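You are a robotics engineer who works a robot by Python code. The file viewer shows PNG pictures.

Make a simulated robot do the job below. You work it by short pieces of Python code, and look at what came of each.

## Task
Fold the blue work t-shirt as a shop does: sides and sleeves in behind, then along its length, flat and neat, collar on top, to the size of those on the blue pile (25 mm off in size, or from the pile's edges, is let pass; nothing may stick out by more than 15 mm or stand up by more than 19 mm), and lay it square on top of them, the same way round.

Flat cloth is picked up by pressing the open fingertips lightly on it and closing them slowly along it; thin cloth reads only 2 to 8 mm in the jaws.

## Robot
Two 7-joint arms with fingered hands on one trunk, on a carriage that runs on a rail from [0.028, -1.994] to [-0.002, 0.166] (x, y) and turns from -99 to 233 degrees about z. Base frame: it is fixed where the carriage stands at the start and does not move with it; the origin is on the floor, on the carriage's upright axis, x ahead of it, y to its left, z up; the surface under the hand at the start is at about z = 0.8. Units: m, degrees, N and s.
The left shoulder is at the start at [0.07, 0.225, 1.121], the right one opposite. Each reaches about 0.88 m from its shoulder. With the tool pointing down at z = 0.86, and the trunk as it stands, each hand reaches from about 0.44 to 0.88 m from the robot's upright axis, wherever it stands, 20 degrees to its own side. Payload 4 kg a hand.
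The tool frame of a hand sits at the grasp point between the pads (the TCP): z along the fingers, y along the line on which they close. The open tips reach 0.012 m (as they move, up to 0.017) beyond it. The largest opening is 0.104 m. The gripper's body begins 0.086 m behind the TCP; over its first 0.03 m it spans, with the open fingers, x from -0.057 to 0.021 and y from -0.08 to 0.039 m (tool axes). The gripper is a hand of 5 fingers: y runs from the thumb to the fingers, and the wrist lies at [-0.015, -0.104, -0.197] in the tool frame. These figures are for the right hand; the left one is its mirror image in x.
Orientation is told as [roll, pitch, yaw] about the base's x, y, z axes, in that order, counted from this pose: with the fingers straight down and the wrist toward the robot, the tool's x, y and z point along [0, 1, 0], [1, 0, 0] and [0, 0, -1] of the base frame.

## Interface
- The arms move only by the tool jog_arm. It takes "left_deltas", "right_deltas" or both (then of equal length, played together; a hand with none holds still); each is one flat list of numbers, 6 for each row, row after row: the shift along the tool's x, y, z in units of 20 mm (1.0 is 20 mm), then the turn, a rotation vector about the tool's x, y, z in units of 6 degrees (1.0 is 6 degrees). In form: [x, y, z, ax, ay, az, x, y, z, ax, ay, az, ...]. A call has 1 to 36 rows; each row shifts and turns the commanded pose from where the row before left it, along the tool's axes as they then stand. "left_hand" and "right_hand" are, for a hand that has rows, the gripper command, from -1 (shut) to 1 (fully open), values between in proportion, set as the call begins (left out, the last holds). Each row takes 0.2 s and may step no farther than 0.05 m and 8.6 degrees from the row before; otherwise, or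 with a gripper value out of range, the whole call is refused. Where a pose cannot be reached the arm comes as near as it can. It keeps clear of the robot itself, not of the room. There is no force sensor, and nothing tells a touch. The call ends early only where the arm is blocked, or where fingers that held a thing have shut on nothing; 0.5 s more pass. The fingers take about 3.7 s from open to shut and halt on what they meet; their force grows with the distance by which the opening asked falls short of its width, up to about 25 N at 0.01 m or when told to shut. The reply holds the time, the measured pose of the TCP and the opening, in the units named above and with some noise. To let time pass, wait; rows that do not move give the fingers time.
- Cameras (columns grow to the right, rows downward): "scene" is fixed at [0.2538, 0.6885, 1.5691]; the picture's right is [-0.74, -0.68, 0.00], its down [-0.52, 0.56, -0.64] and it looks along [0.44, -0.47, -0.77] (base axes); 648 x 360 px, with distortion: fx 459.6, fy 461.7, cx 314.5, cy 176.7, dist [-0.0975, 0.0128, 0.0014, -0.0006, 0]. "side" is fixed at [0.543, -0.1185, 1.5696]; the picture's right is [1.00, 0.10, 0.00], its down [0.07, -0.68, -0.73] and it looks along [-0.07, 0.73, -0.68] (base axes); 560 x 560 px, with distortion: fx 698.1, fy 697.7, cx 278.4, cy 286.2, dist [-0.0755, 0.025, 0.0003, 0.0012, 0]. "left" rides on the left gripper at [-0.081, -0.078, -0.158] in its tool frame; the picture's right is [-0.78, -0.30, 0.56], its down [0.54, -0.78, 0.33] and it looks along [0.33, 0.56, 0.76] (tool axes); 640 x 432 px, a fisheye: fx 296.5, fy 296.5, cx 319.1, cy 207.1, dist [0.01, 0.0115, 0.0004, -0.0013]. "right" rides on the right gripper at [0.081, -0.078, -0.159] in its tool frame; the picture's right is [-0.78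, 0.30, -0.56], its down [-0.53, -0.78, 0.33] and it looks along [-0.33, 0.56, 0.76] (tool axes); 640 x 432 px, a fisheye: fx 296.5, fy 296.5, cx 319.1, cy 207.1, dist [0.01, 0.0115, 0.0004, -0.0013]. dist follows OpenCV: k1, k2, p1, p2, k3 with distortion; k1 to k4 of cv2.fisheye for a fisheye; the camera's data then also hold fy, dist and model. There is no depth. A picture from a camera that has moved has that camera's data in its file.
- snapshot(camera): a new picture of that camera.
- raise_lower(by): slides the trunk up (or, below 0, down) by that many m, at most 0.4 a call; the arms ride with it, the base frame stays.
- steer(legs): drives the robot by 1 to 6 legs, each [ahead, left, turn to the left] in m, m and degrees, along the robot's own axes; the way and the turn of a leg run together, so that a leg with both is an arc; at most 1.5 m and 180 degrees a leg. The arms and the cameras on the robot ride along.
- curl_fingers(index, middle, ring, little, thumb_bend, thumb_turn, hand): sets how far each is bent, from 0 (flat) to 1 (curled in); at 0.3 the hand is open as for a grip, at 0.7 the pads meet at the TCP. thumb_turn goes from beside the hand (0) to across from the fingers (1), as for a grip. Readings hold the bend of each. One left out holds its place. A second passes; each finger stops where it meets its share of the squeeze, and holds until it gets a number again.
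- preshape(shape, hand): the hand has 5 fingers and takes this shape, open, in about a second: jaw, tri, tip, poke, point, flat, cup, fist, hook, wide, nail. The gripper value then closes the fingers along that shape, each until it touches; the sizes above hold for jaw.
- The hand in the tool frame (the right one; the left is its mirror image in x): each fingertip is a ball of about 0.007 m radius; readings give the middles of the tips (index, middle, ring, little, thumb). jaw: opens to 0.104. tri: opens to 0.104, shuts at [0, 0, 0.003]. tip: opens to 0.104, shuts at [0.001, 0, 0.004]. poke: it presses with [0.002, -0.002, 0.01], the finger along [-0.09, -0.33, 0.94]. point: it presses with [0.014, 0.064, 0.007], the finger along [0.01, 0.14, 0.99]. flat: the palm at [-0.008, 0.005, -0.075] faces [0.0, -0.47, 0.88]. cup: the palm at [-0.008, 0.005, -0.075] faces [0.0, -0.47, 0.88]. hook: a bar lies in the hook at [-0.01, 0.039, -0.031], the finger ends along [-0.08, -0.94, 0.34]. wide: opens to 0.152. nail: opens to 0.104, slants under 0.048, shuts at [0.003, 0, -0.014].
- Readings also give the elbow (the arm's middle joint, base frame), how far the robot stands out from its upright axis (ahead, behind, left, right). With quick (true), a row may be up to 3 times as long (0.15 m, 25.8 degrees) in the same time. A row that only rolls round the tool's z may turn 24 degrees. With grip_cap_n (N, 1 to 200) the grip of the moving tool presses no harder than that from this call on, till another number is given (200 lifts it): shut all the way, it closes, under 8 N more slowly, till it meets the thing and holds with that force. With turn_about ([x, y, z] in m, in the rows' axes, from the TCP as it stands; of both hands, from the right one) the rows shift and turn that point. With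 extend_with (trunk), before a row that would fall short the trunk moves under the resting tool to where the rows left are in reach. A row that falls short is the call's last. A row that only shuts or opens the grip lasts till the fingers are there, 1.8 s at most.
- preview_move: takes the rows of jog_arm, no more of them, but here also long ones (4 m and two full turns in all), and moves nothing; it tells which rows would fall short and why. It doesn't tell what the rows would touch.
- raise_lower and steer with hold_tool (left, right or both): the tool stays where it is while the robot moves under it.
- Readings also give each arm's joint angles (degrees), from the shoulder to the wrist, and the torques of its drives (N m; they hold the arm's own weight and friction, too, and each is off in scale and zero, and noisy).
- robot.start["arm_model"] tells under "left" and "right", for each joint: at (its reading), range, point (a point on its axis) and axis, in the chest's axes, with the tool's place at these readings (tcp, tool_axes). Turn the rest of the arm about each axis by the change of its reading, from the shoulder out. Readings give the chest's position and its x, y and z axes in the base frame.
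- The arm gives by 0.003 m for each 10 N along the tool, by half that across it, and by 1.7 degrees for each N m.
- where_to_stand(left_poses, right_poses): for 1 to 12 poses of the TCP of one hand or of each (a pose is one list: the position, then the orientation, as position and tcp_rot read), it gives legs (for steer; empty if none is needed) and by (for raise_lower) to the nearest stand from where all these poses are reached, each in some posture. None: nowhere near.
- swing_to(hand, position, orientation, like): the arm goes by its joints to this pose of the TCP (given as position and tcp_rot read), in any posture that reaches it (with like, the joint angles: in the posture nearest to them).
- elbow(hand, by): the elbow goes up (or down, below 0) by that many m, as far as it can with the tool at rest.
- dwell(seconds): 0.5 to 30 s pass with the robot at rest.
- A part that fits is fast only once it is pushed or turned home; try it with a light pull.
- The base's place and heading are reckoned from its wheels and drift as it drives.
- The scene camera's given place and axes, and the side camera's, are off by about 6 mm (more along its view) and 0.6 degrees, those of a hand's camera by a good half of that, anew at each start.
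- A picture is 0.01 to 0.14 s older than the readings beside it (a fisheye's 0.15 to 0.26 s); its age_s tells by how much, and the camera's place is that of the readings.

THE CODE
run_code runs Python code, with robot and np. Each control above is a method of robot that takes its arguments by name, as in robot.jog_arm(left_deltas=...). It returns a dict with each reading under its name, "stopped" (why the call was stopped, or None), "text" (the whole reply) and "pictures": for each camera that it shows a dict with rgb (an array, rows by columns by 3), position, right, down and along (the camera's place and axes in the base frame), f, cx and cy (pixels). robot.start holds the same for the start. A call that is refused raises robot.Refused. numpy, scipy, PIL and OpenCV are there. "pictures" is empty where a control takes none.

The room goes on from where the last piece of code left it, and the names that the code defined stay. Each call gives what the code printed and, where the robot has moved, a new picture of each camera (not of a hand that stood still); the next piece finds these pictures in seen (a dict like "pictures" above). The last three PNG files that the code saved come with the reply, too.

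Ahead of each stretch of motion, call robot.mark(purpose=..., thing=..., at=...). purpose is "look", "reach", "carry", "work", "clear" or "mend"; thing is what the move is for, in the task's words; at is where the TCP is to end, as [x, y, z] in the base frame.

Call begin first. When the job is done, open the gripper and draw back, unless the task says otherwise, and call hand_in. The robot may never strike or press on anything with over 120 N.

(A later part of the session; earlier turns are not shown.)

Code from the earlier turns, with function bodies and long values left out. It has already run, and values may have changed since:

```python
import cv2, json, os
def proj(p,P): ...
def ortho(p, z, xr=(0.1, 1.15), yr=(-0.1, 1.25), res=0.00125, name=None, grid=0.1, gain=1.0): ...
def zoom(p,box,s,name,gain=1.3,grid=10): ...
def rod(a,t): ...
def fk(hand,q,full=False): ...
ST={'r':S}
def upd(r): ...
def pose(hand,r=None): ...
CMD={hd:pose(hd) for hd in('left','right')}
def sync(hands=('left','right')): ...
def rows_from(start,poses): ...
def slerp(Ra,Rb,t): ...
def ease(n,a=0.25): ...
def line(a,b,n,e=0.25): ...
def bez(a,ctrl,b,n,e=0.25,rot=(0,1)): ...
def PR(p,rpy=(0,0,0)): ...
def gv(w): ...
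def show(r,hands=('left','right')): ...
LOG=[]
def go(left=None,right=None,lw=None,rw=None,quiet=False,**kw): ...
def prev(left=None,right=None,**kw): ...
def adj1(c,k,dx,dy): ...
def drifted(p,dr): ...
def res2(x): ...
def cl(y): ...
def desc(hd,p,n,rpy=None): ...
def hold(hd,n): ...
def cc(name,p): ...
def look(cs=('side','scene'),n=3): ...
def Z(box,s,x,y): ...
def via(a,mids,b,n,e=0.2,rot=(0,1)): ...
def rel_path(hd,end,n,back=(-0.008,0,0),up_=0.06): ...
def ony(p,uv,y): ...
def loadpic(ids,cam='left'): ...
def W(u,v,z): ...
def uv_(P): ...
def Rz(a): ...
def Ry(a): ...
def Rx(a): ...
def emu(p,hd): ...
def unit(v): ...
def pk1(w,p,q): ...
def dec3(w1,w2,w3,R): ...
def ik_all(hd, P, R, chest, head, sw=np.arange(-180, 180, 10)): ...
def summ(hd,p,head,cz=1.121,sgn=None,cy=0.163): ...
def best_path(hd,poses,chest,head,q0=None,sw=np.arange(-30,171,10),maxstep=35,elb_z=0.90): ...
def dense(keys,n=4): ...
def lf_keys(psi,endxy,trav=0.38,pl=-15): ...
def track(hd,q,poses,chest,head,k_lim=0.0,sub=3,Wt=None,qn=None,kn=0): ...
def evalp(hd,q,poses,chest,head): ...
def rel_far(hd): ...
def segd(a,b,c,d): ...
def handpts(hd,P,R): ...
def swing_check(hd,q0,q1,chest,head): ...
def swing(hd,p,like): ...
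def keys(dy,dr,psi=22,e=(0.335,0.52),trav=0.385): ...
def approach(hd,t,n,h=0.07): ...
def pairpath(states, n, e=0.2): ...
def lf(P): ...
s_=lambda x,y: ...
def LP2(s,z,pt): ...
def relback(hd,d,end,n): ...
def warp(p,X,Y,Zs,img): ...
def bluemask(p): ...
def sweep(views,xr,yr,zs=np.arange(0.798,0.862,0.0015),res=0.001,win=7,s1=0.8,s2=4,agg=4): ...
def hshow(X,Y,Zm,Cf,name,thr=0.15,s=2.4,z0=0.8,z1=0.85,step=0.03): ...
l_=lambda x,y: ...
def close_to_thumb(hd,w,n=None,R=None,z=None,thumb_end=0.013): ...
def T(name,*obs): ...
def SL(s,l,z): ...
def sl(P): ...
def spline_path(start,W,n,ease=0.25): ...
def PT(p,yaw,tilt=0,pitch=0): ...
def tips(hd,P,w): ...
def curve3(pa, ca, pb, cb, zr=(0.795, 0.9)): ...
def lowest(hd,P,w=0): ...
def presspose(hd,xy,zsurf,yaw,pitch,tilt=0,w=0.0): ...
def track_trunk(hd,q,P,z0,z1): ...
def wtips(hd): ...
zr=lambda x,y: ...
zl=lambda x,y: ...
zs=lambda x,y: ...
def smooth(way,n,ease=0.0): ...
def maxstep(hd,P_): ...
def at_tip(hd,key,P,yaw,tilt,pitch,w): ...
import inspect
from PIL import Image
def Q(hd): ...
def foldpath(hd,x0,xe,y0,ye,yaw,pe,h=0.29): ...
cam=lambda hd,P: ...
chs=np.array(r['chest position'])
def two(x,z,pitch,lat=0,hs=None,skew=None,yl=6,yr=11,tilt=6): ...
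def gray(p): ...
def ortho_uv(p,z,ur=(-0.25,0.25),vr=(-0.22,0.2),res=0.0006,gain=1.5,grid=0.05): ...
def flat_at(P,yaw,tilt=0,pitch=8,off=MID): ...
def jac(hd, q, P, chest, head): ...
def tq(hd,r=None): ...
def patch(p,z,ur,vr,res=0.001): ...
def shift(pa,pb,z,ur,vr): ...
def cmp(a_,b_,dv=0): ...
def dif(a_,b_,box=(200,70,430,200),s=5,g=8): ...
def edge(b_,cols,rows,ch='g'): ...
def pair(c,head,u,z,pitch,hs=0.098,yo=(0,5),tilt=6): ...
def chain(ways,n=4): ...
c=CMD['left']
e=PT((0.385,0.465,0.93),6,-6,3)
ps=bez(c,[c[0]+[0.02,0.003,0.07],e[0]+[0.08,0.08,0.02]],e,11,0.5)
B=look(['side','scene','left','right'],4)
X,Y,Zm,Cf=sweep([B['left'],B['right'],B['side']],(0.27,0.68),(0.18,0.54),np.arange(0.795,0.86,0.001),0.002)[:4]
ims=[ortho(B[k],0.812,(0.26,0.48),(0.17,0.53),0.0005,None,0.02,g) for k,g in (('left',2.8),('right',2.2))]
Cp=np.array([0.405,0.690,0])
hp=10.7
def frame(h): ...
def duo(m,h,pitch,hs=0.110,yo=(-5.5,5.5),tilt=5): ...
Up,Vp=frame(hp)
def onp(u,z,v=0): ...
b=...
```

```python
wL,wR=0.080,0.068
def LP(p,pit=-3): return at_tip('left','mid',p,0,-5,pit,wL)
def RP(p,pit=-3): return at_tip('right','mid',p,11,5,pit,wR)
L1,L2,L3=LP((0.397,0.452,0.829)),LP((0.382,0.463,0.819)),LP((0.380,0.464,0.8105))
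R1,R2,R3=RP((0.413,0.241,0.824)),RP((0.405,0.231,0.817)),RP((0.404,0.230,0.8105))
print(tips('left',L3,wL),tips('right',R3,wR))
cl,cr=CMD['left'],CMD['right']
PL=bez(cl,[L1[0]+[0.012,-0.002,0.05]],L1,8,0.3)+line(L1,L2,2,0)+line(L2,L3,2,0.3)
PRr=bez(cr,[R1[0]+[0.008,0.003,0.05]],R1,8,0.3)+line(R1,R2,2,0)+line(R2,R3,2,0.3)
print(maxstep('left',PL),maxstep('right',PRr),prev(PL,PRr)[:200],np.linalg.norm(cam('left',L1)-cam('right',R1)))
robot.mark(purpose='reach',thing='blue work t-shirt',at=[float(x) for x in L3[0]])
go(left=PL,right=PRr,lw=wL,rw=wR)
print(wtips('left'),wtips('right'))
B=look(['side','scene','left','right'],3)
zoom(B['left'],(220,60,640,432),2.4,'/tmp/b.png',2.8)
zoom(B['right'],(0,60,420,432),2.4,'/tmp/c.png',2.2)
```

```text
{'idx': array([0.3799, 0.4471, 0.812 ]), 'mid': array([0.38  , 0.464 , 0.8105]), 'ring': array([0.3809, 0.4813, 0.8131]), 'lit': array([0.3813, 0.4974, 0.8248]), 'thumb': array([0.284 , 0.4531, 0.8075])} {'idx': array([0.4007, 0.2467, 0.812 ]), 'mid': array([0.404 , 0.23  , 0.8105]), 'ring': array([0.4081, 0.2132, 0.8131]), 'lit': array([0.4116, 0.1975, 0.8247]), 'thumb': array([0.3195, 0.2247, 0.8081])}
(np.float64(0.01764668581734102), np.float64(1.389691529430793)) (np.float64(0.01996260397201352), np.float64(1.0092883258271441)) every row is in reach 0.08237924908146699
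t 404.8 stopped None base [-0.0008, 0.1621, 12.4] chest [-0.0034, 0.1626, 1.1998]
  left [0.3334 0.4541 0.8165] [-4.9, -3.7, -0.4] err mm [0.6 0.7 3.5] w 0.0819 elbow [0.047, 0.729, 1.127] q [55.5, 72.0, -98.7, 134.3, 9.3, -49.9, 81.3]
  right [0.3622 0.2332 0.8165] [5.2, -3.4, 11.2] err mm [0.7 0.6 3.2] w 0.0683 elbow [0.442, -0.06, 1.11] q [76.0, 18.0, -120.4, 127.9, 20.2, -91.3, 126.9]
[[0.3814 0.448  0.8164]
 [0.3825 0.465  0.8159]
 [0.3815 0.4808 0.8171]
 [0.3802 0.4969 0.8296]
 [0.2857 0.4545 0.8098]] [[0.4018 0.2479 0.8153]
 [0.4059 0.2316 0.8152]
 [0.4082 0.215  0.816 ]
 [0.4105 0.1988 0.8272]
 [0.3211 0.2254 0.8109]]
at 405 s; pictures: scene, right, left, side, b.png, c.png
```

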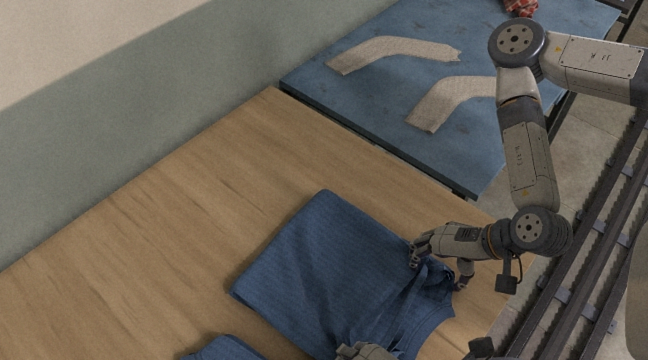

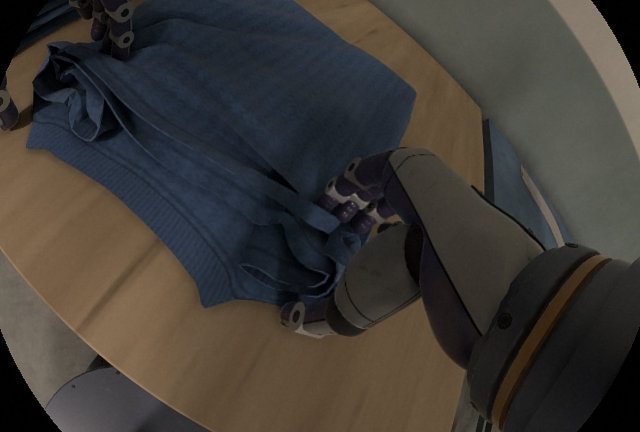

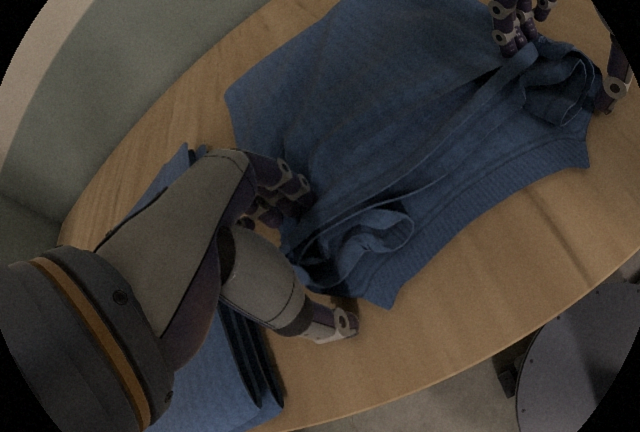

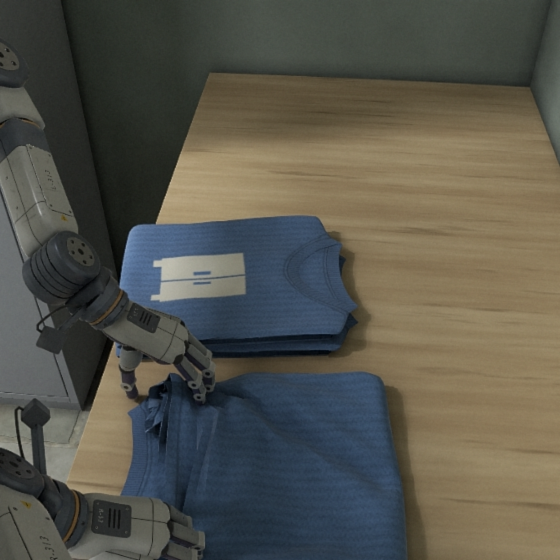

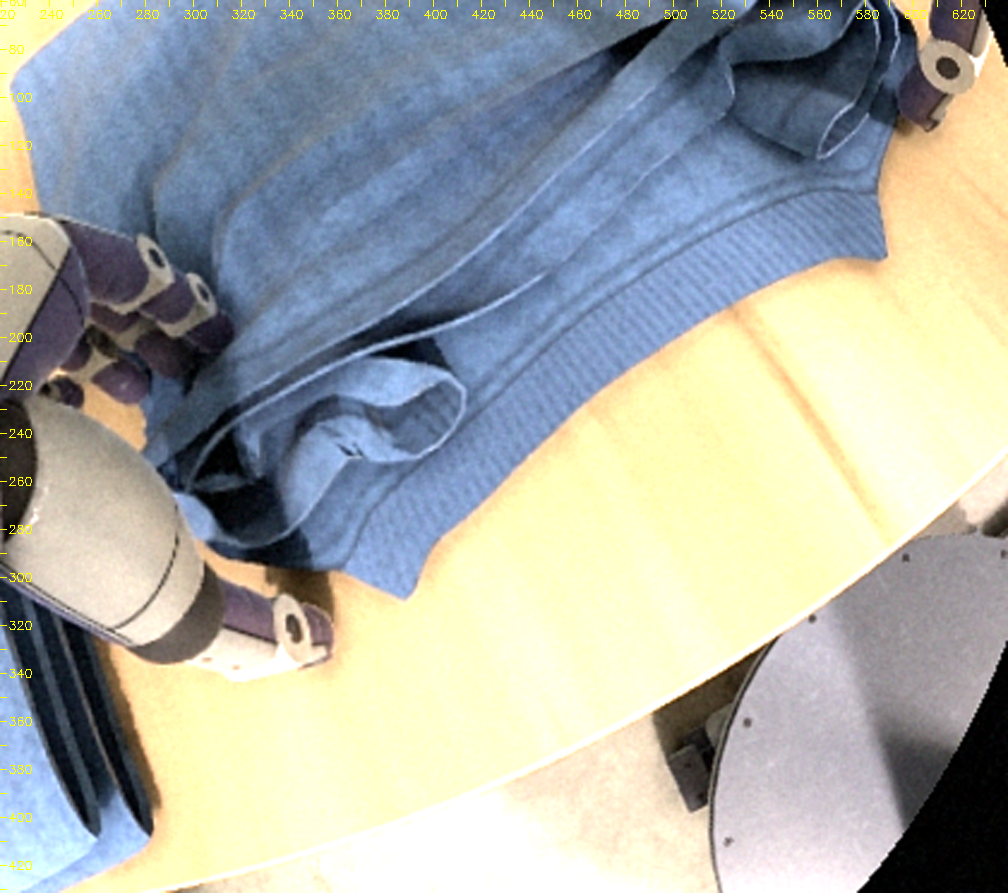

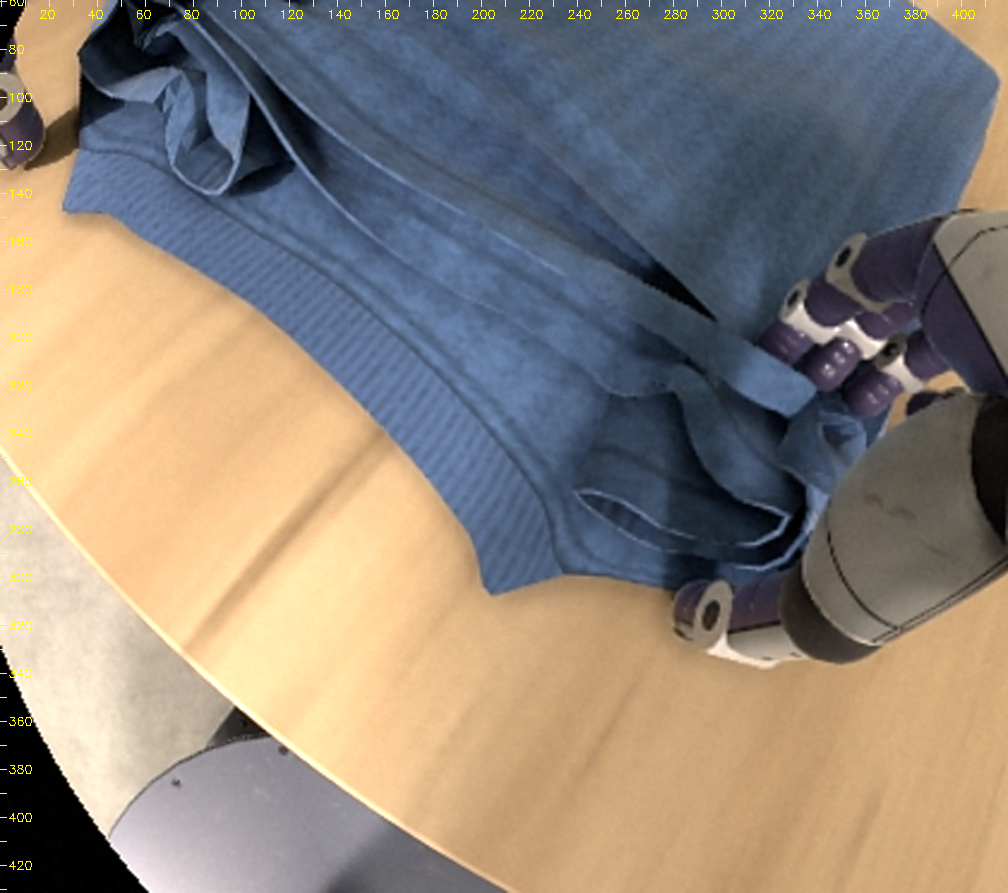

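```python
def mark_zoom(p,box,s,name,gain,pts):
    q=dict(p); zoom(q,box,s,name,gain)
    im=np.array(Image.open(name).convert('RGB'))
    for uv in proj(p,np.array(pts)):
        cv2.circle(im,(int((uv[0]-box[0]+0.5)*s),int((uv[1]-box[1]+0.5)*s)),4,(255,0,0),-1)
    return im
wl,wr=wtips('left'),wtips('right')
a=mark_zoom(B['left'],(260,160,400,310),5,'/tmp/t.png',3.2,wl); b=mark_zoom(B['right'],(10,0,150,150),5,'/tmp/t.png',2.6,wl)
Image.fromarray(np.hstack([a,b])).save('/tmp/a.png')
a=mark_zoom(B['right'],(240,160,380,310),5,'/tmp/t.png',2.6,wr); b=mark_zoom(B['left'],(480,0,620,150),5,'/tmp/t.png',3.2,wr)
Image.fromarray(np.hstack([a,b])).save('/tmp/b.png')
a=mark_zoom(B['side'],(120,350,240,450),6,'/tmp/t.png',2.0,wl); b=mark_zoom(B['scene'],(380,220,480,320),6,'/tmp/t.png',2.6,wr)
Image.fromarray(np.hstack([a,b])).save('/tmp/c.png')
```

```text
at 405 s; pictures: b.png, t.png, c.png
```

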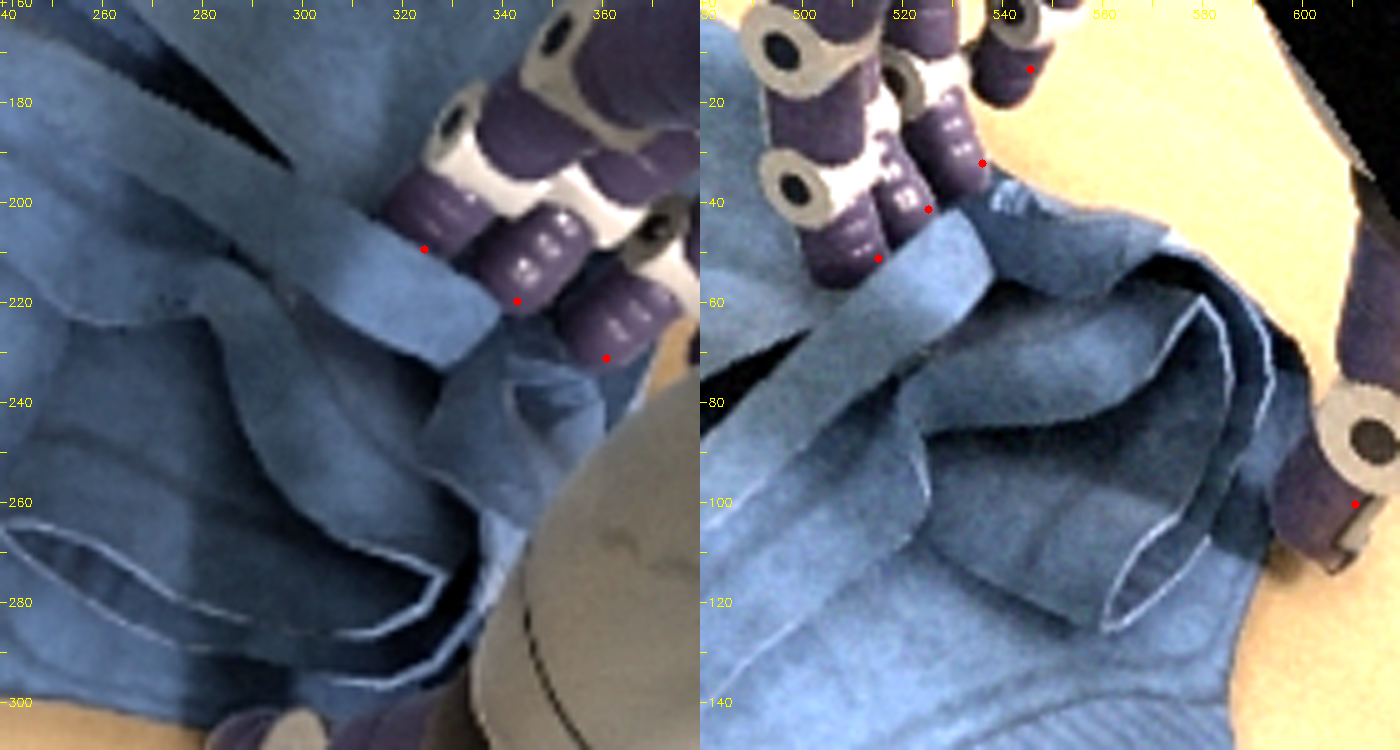

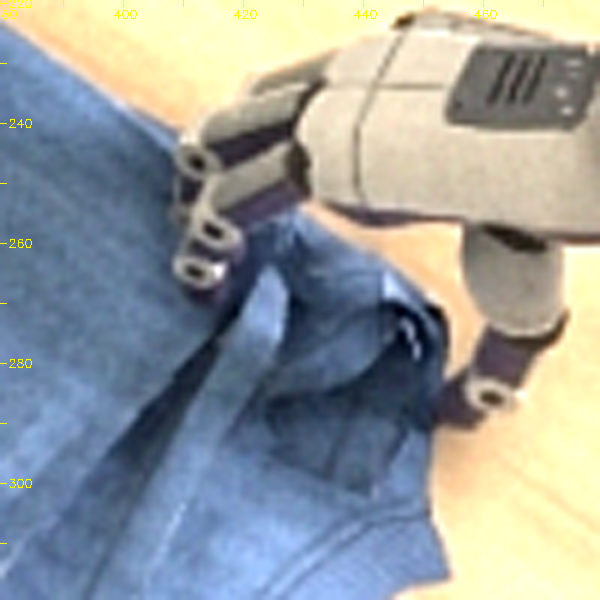

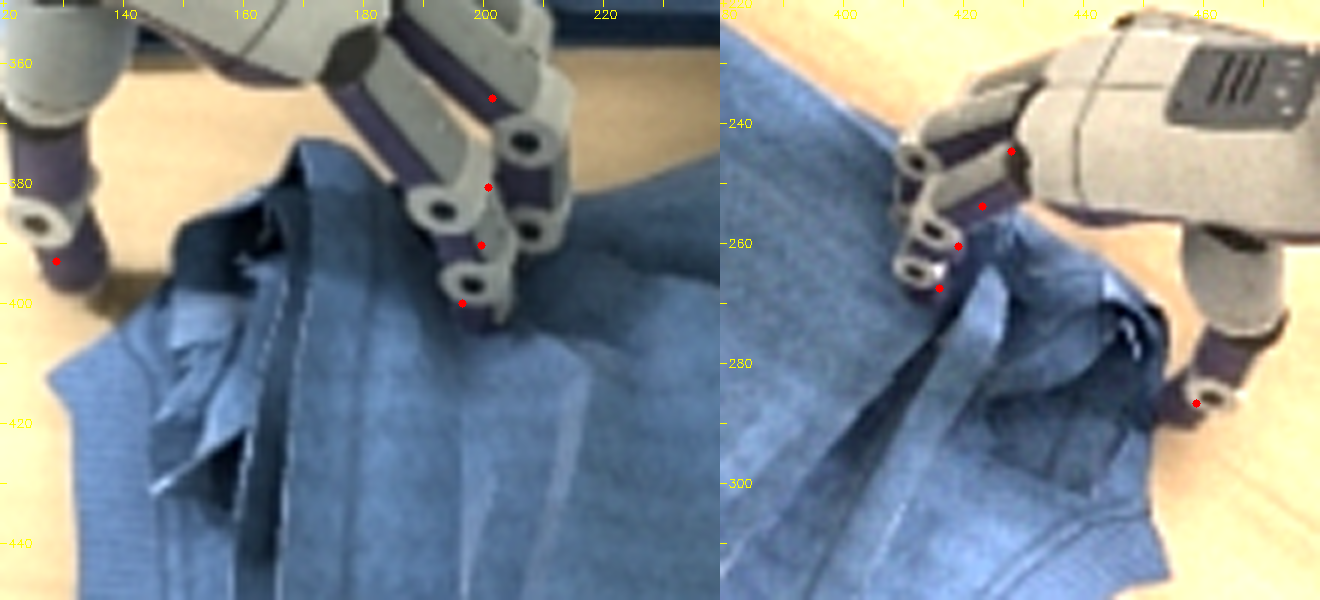

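```python
way=[CMD['right'],RP((0.405,0.231,0.828)),RP((0.396,0.236,0.837)),RP((0.386,0.239,0.828)),RP((0.382,0.238,0.8195))]
p1=smooth(way,6,0.0)
p2=line(way[-1],RP((0.357,0.233,0.8185)),4,0.3)
way=[p2[-1],RP((0.357,0.233,0.834)),RP((0.380,0.232,0.845)),RP((0.400,0.231,0.833)),RP((0.402,0.230,0.8105))]
p3=smooth(way,8,0.3)
ps=p1+p2+p3
print(maxstep('right',ps),prev(None,ps)[:100],min(np.linalg.norm(cam('left',CMD['left'])-cam('right',p_)) for p_ in ps))
robot.mark(purpose='work',thing='blue work t-shirt',at=[float(x) for x in ps[-1][0]])
go(right=ps)
print(wtips('right'))
B=look(['side','scene','left','right'],3)
wr=wtips('right')
a=mark_zoom(B['right'],(200,140,380,330),4,'/tmp/t.png',2.6,wr); b=mark_zoom(B['left'],(460,0,640,190),4,'/tmp/t.png',3.2,wr)
Image.fromarray(np.hstack([a,b])).save('/tmp/b.png')
zoom(B['scene'],(340,200,500,360),5,'/tmp/t.png',2.6)
```

```text
(np.float64(0.01656843974549802), np.float64(8.879766377722204e-15)) every row is in reach 0.09654288397720884
t 409.0 stopped None base [-0.0008, 0.1621, 12.4] chest [-0.0035, 0.1623, 1.1992]
  right [0.3603 0.2323 0.8165] [5.2, -3.6, 11.1] err mm [ 0.8 -0.3  3.2] w 0.0682 elbow [0.442, -0.058, 1.11] q [76.0, 17.6, -120.7, 128.2, 20.0, -92.0, 127.4]
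[[0.4009 0.2463 0.8153]
 [0.4033 0.2295 0.8154]
 [0.4065 0.2137 0.8166]
 [0.4085 0.1978 0.8273]
 [0.3192 0.2246 0.8108]]
at 409 s; pictures: scene, side, b.png, t.png
```

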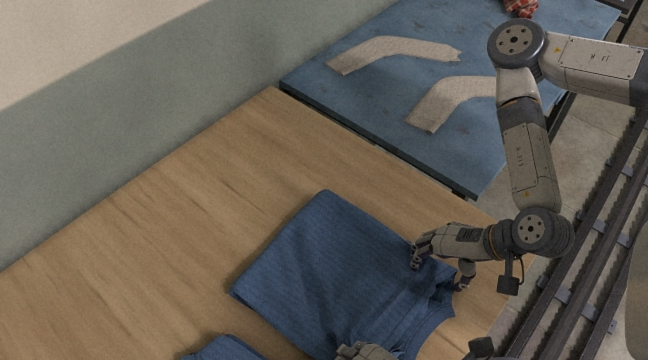

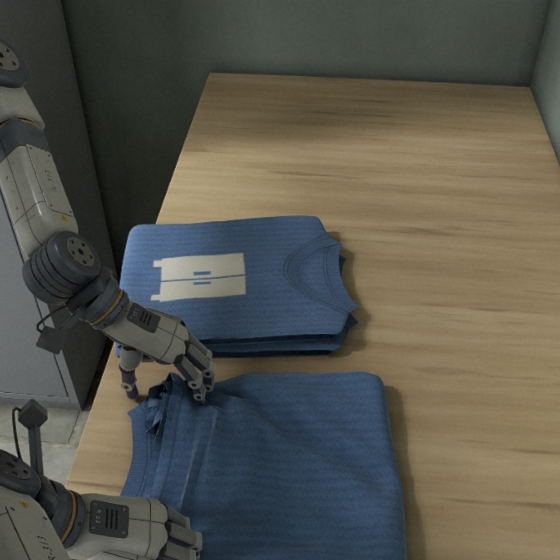

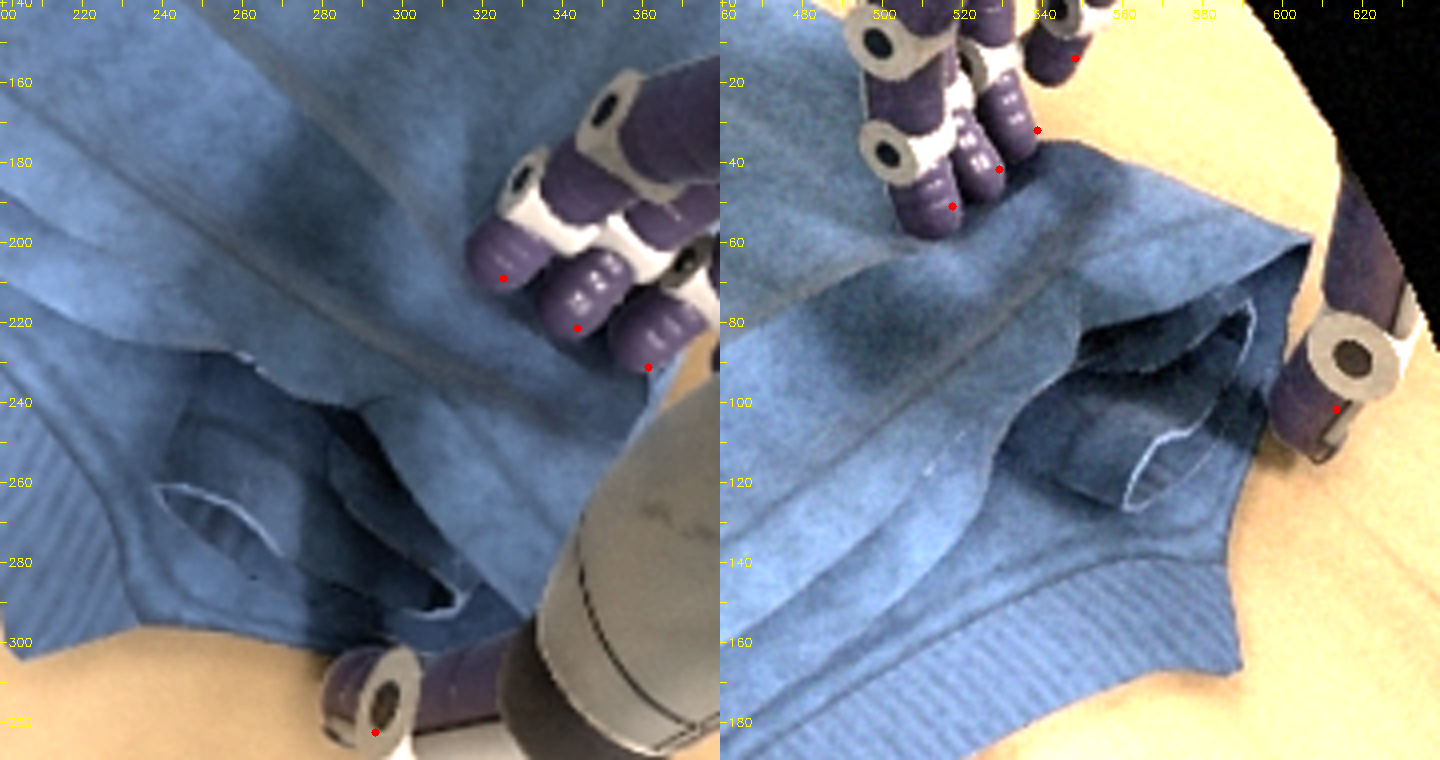

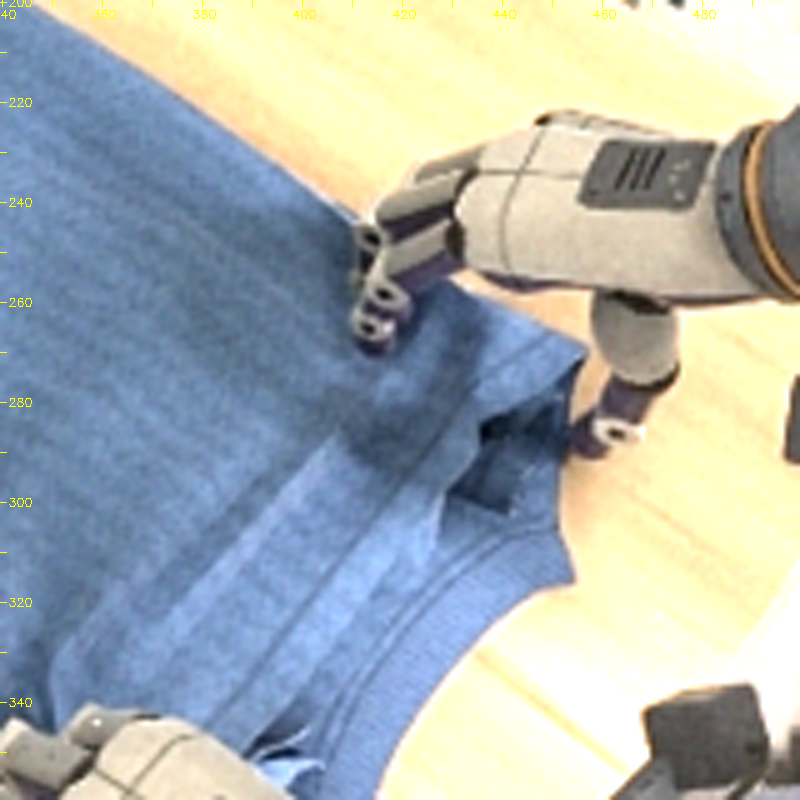

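```python
def closing(hd,P,yaw,tilt,w0,n,wend=0.008):
    out=[]
    for i in range(n):
        w_=max(w0-0.028*0.2*(i+1),wend); f=(w0-w_)/(w0-wend)
        out.append(at_tip(hd,'mid',np.array(P)+[0,0,0.001*f],yaw,tilt,-3-3*f,w_))
    return out
PL=closing('left',(0.380,0.464,0.8105),0,-5,0.081,15); PRr=closing('right',(0.402,0.230,0.8105),11,5,0.068,15)
print(maxstep('left',PL),maxstep('right',PRr),prev(PL,PRr)[:100])
robot.mark(purpose='work',thing='blue work t-shirt',at=[float(x) for x in PL[-1][0]])
go(left=PL,right=PRr,lw=0,rw=0)
print(wtips('left'),wtips('right'),ST['r']['left_fingertips'])
B=look(['side','scene','left','right'],3)
zoom(B['left'],(220,0,640,372),2.4,'/tmp/b.png',2.8)
zoom(B['right'],(0,0,420,372),2.4,'/tmp/c.png',2.2)
```

```text
(np.float64(0.0028136399401650293), np.float64(0.23013698630137058)) (np.float64(0.002870083235339692), np.float64(0.2800000000000018)) every row is in reach
t 412.7 stopped None base [-0.0008, 0.1621, 12.4] chest [-0.0037, 0.1625, 1.1992]
  left [0.3691 0.454  0.8204] [-5.1, -6.6, 0.0] err mm [0.6 0.6 5.1] w 0.0053 elbow [0.064, 0.725, 1.119] q [56.3, 68.8, -96.4, 130.4, 9.7, -48.9, 81.5]
  right [0.3881 0.2398 0.8186] [5.2, -6.2, 11.3] err mm [-0.6  1.6  3.3] w 0.0022 elbow [0.445, -0.06, 1.119] q [77.6, 18.1, -120.8, 125.3, 18.9, -89.3, 126.1]
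[[0.3743 0.4474 0.8174]
 [0.3774 0.4644 0.8159]
 [0.369  0.4816 0.8163]
 [0.369  0.4974 0.8284]
 [0.3455 0.4527 0.8136]] [[0.3914 0.2444 0.816 ]
 [0.3948 0.2319 0.8156]
 [0.3951 0.2128 0.8151]
 [0.4369 0.2049 0.8307]
 [0.3754 0.2376 0.8141]] [[-0.0063, 0.0048, 0.0042], [0.0108, 0.0077, 0.0045], [0.0279, -0.0006, 0.0016], [0.0425, 0.0008, -0.0118], [-0.0009, -0.0242, 0.0041]]
at 414 s; pictures: scene, right, left, side, b.png, c.png
```

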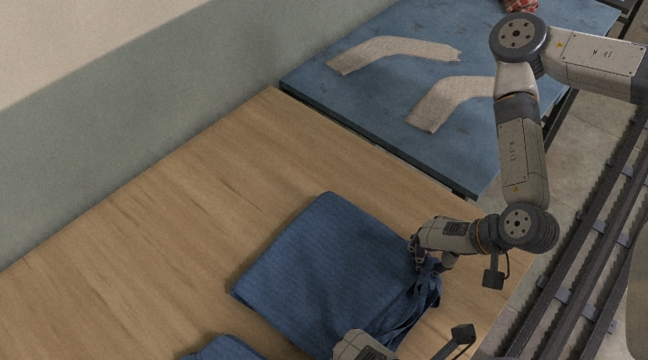

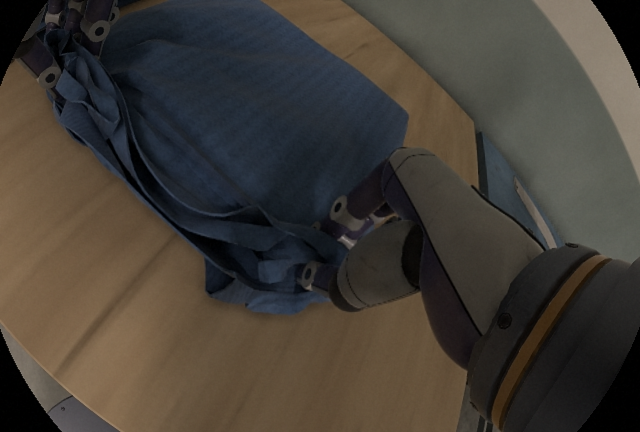

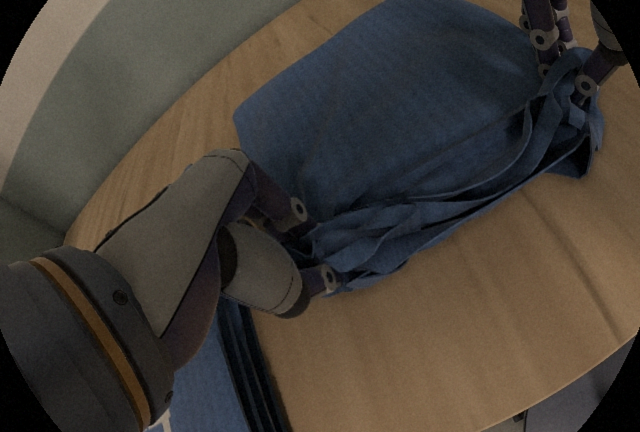

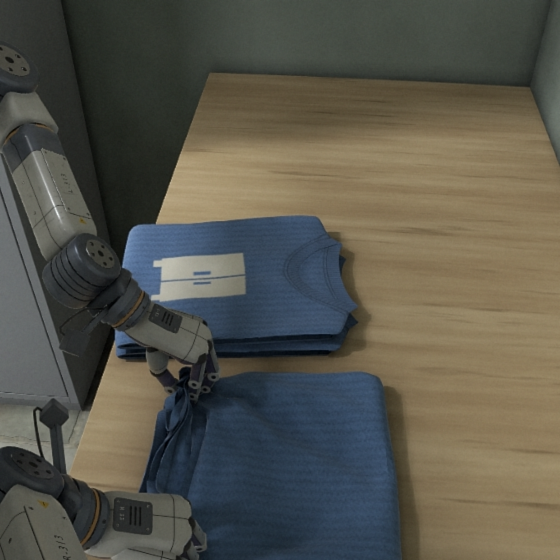

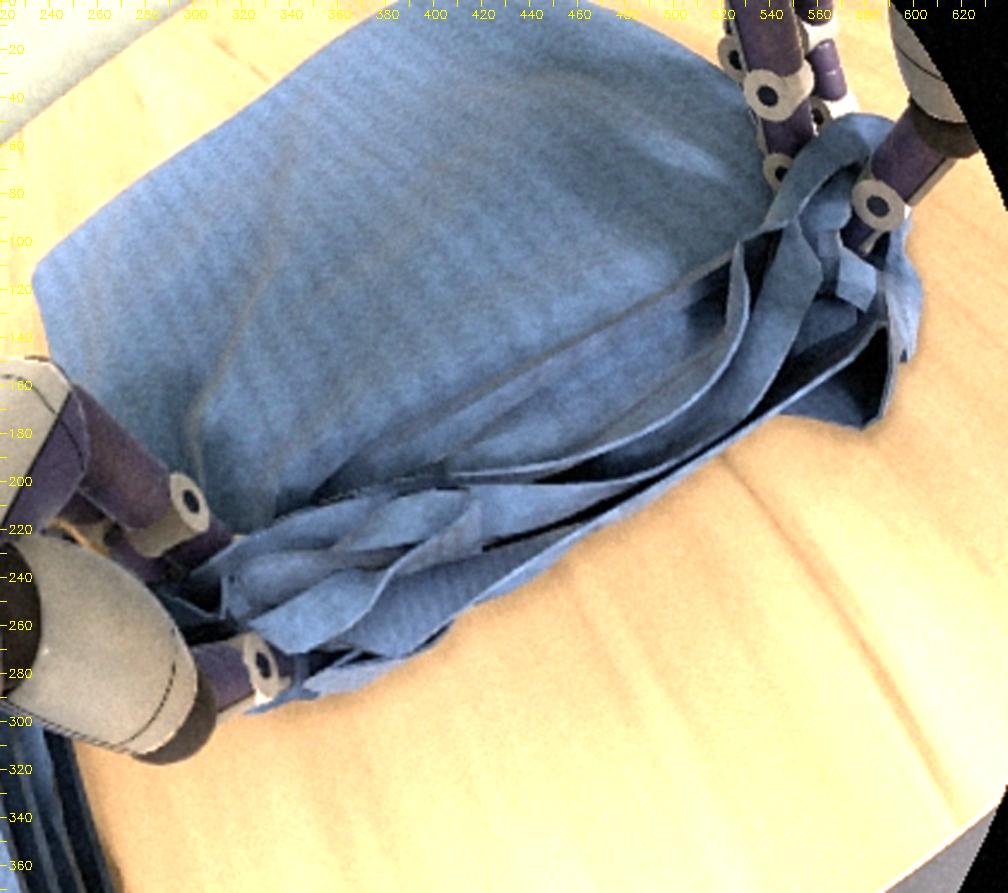

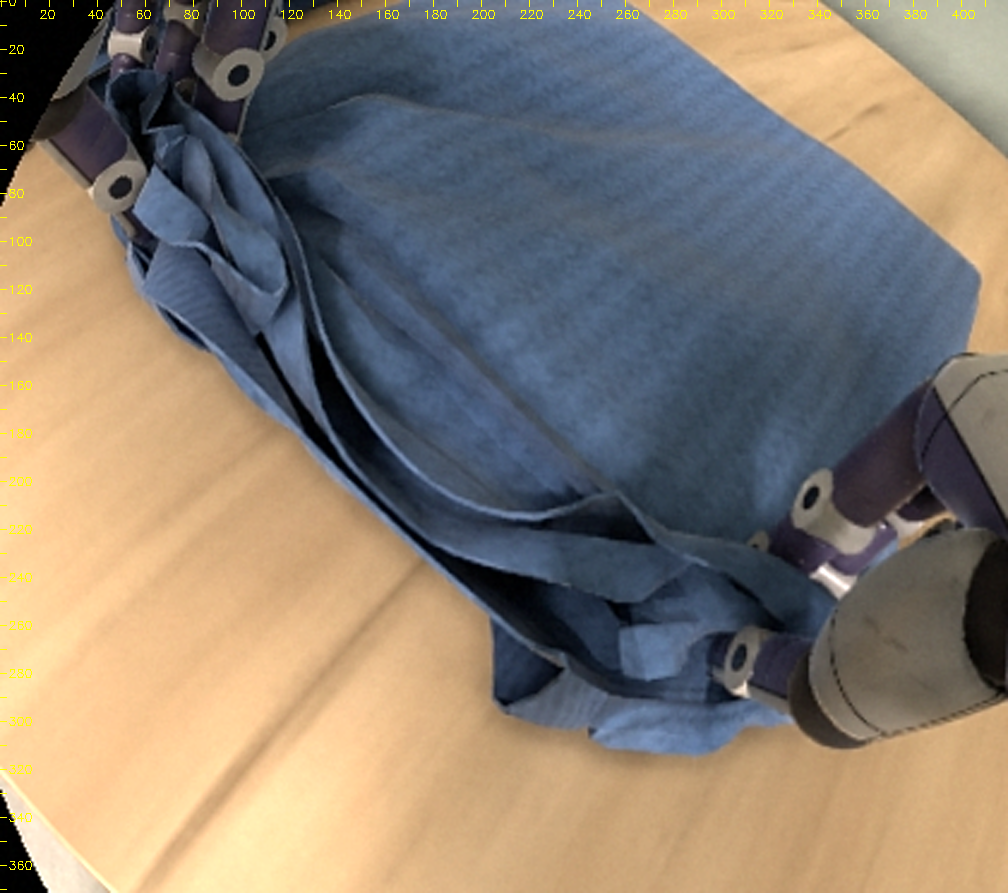

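```python
B=look(['side','scene','left','right'],6)
wl,wr=wtips('left'),wtips('right')
a=mark_zoom(B['left'],(270,190,410,320),5,'/tmp/t.png',3.2,wl); b=mark_zoom(B['right'],(10,20,150,150),5,'/tmp/t.png',2.6,wl)
i1=np.hstack([a,b])
a=mark_zoom(B['right'],(200,200,340,330),5,'/tmp/t.png',2.6,wr); b=mark_zoom(B['left'],(490,50,630,180),5,'/tmp/t.png',3.2,wr)
i2=np.hstack([a,b])
a=mark_zoom(B['side'],(130,350,230,450),7,'/tmp/t.png',2.2,wl); b=mark_zoom(B['scene'],(380,225,480,325),7,'/tmp/t.png',2.8,wr)
Image.fromarray(i1).save('/tmp/a.png');Image.fromarray(i2).save('/tmp/b.png');Image.fromarray(np.hstack([a,b])).save('/tmp/c.png')
import os; os.remove('/tmp/t.png')
print(ST['r']['right_fingertips'],ST['r']['left_bend'],ST['r']['right_bend'])
```

```text
[[0.0036, 0.0038, 0.0034], [-0.0093, 0.0047, 0.0027], [-0.0281, 0.0012, 0.0011], [-0.0429, 0.0421, -0.0115], [0.0, -0.0133, 0.0031]] [0.7, 0.69, 0.72, 0.72, 0.6, 1.0] [0.7, 0.71, 0.71, 0.45, 0.66, 1.0]
at 414 s; pictures: a.png, b.png, c.png
```

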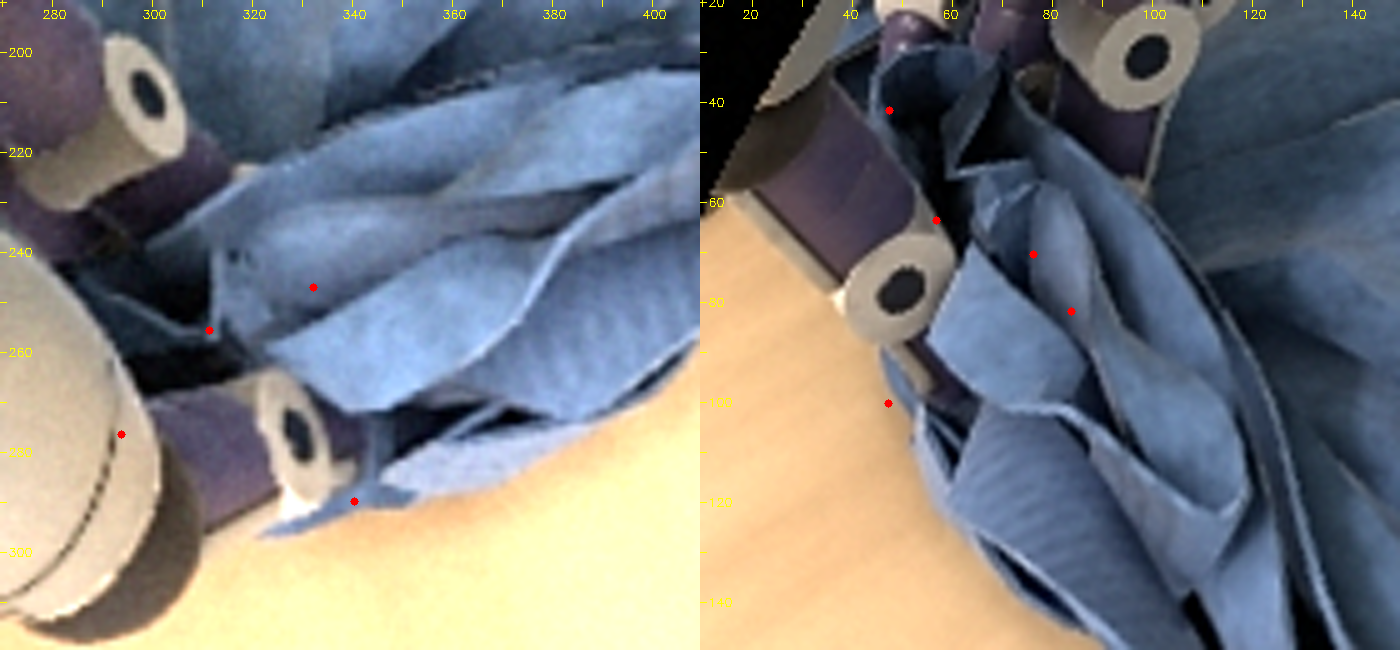

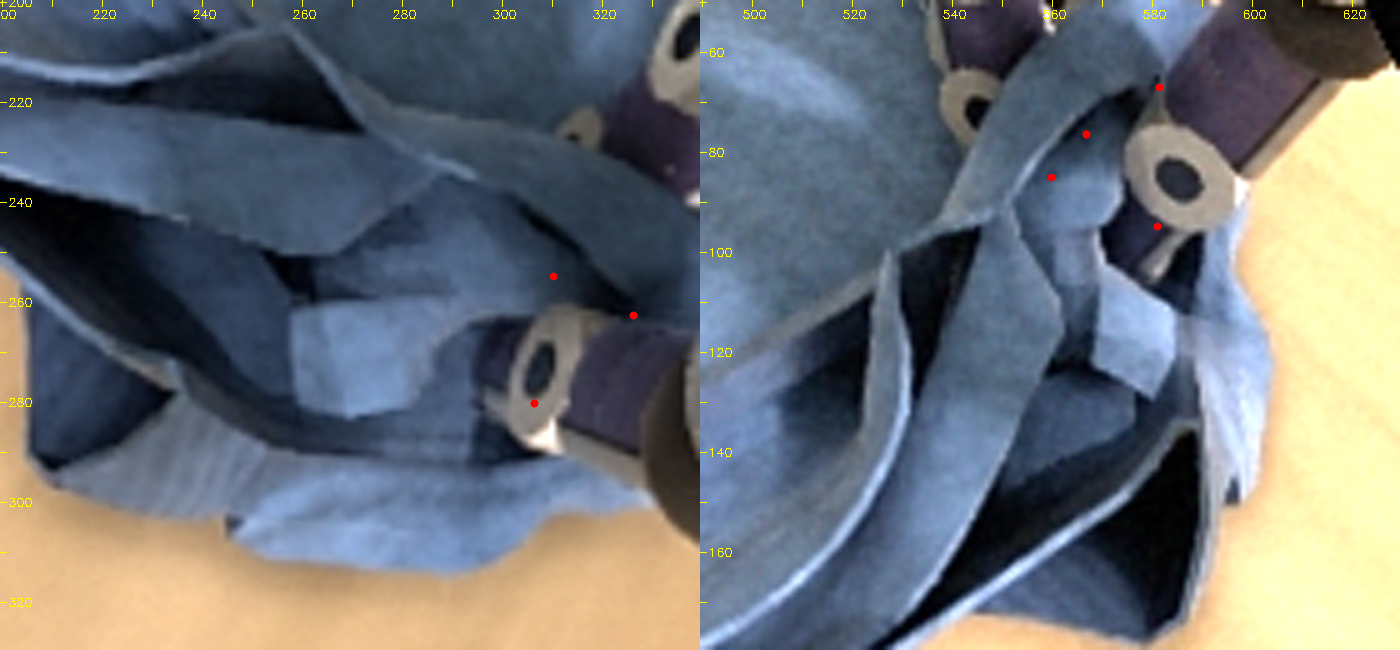

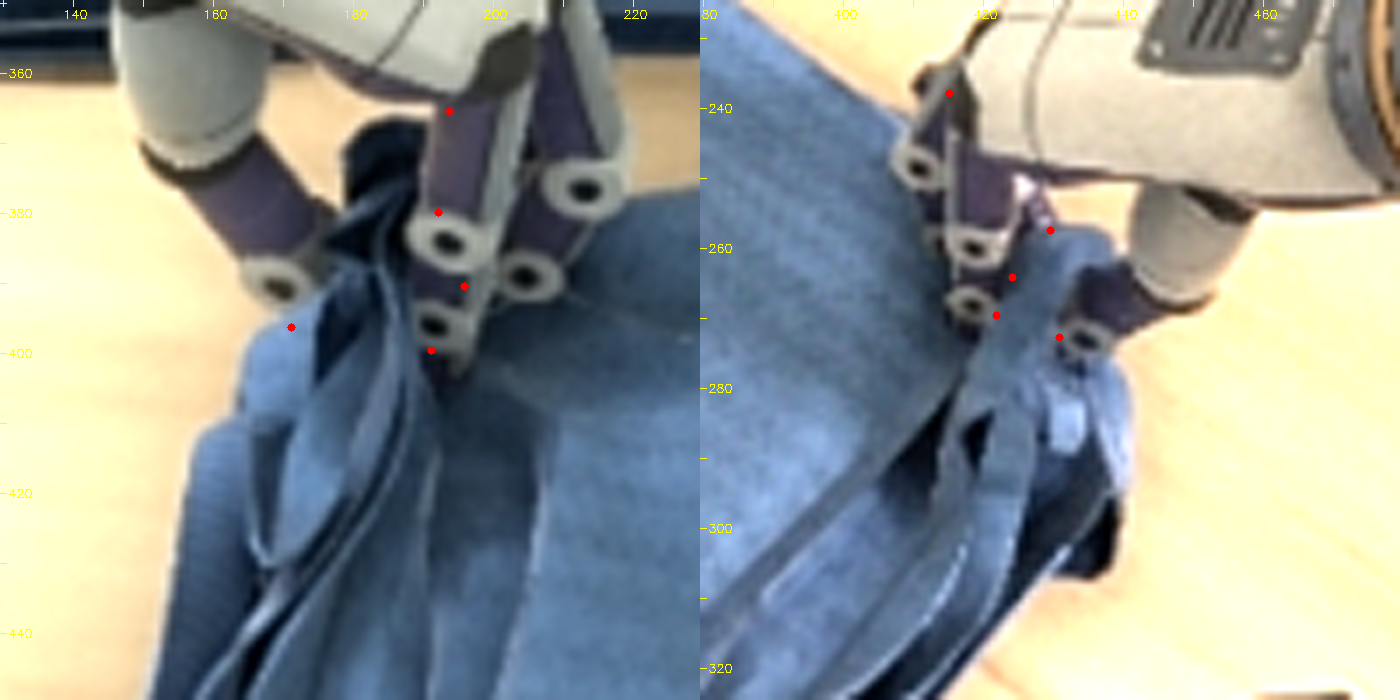

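```python
def pitch_for(hd,P,yaw,tilt,w_,zt,lim=-17):
    ps_=np.linspace(lim,3,201)
    zz=np.array([tips(hd,at_tip(hd,'mid',P,yaw,tilt,p_,w_),w_)['thumb'][2] for p_ in ps_])
    return float(ps_[np.argmin(abs(zz-zt))])
FL=np.array([0.380,0.464,0.8125]); FR=np.array([0.400,0.231,0.8125])
def opening(hd,P,yaw,tilt,w0,w1,n):
    out=[]
    for i in range(n):
        w_=min(w0+0.028*0.2*(i+1),w1); f=(w_-w0)/(w1-w0)
        out.append(at_tip(hd,'mid',P,yaw,tilt,-6+3.5*f,w_))
    return out
w1=0.070
PL=opening('left',FL,0,-5,0.006,w1,12); PRr=opening('right',FR,11,5,0.004,w1,12)
pl=pitch_for('left',FL,0,-5,w1,0.806); pr=pitch_for('right',FR,11,5,w1,0.806); print(pl,pr)
PL+=line(PL[-1],at_tip('left','mid',FL,0,-5,pl,w1),2); PRr+=line(PRr[-1],at_tip('right','mid',FR,11,5,pr,w1),2)
print(maxstep('left',PL),maxstep('right',PRr),prev(PL,PRr)[:100])
robot.mark(purpose='mend',thing='blue work t-shirt',at=[float(x) for x in PL[-1][0]])
go(left=PL,right=PRr,lw=w1,rw=w1)
print(wtips('left'),wtips('right'))
B=look(['side','scene','left','right'],3)
zoom(B['left'],(220,0,640,372),2.4,'/tmp/b.png',2.8)
zoom(B['right'],(0,0,420,372),2.4,'/tmp/c.png',2.2)
```

```text
-5.6 -5.6
(np.float64(0.0028071337695236074), np.float64(1.55)) (np.float64(0.002984962311319891), np.float64(1.550000000000001)) every row is in reach
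t 417.1 stopped None base [-0.0008, 0.1621, 12.4] chest [-0.003, 0.1626, 1.1988]
  left [0.3377 0.4545 0.8164] [-5.0, -6.0, 0.0] err mm [0.  1.1 3.1] w 0.0711 elbow [0.043, 0.729, 1.123] q [52.9, 72.2, -96.9, 134.3, 5.2, -49.5, 83.4]
  right [0.3567 0.2337 0.8162] [5.2, -5.8, 10.9] err mm [0.2 0.4 2.9] w 0.07 elbow [0.441, -0.049, 1.104] q [75.3, 16.1, -121.8, 128.5, 17.7, -95.0, 129.1]
[[0.3796 0.4476 0.8173]
 [0.3804 0.4652 0.8161]
 [0.3813 0.4824 0.8185]
 [0.3801 0.4979 0.8294]
 [0.2948 0.4545 0.809 ]] [[0.3964 0.2477 0.8188]
 [0.3998 0.2316 0.8152]
 [0.4034 0.2145 0.8169]
 [0.4061 0.198  0.8294]
 [0.3152 0.226  0.8095]]
at 418 s; pictures: scene, right, left, side, b.png, c.png
```

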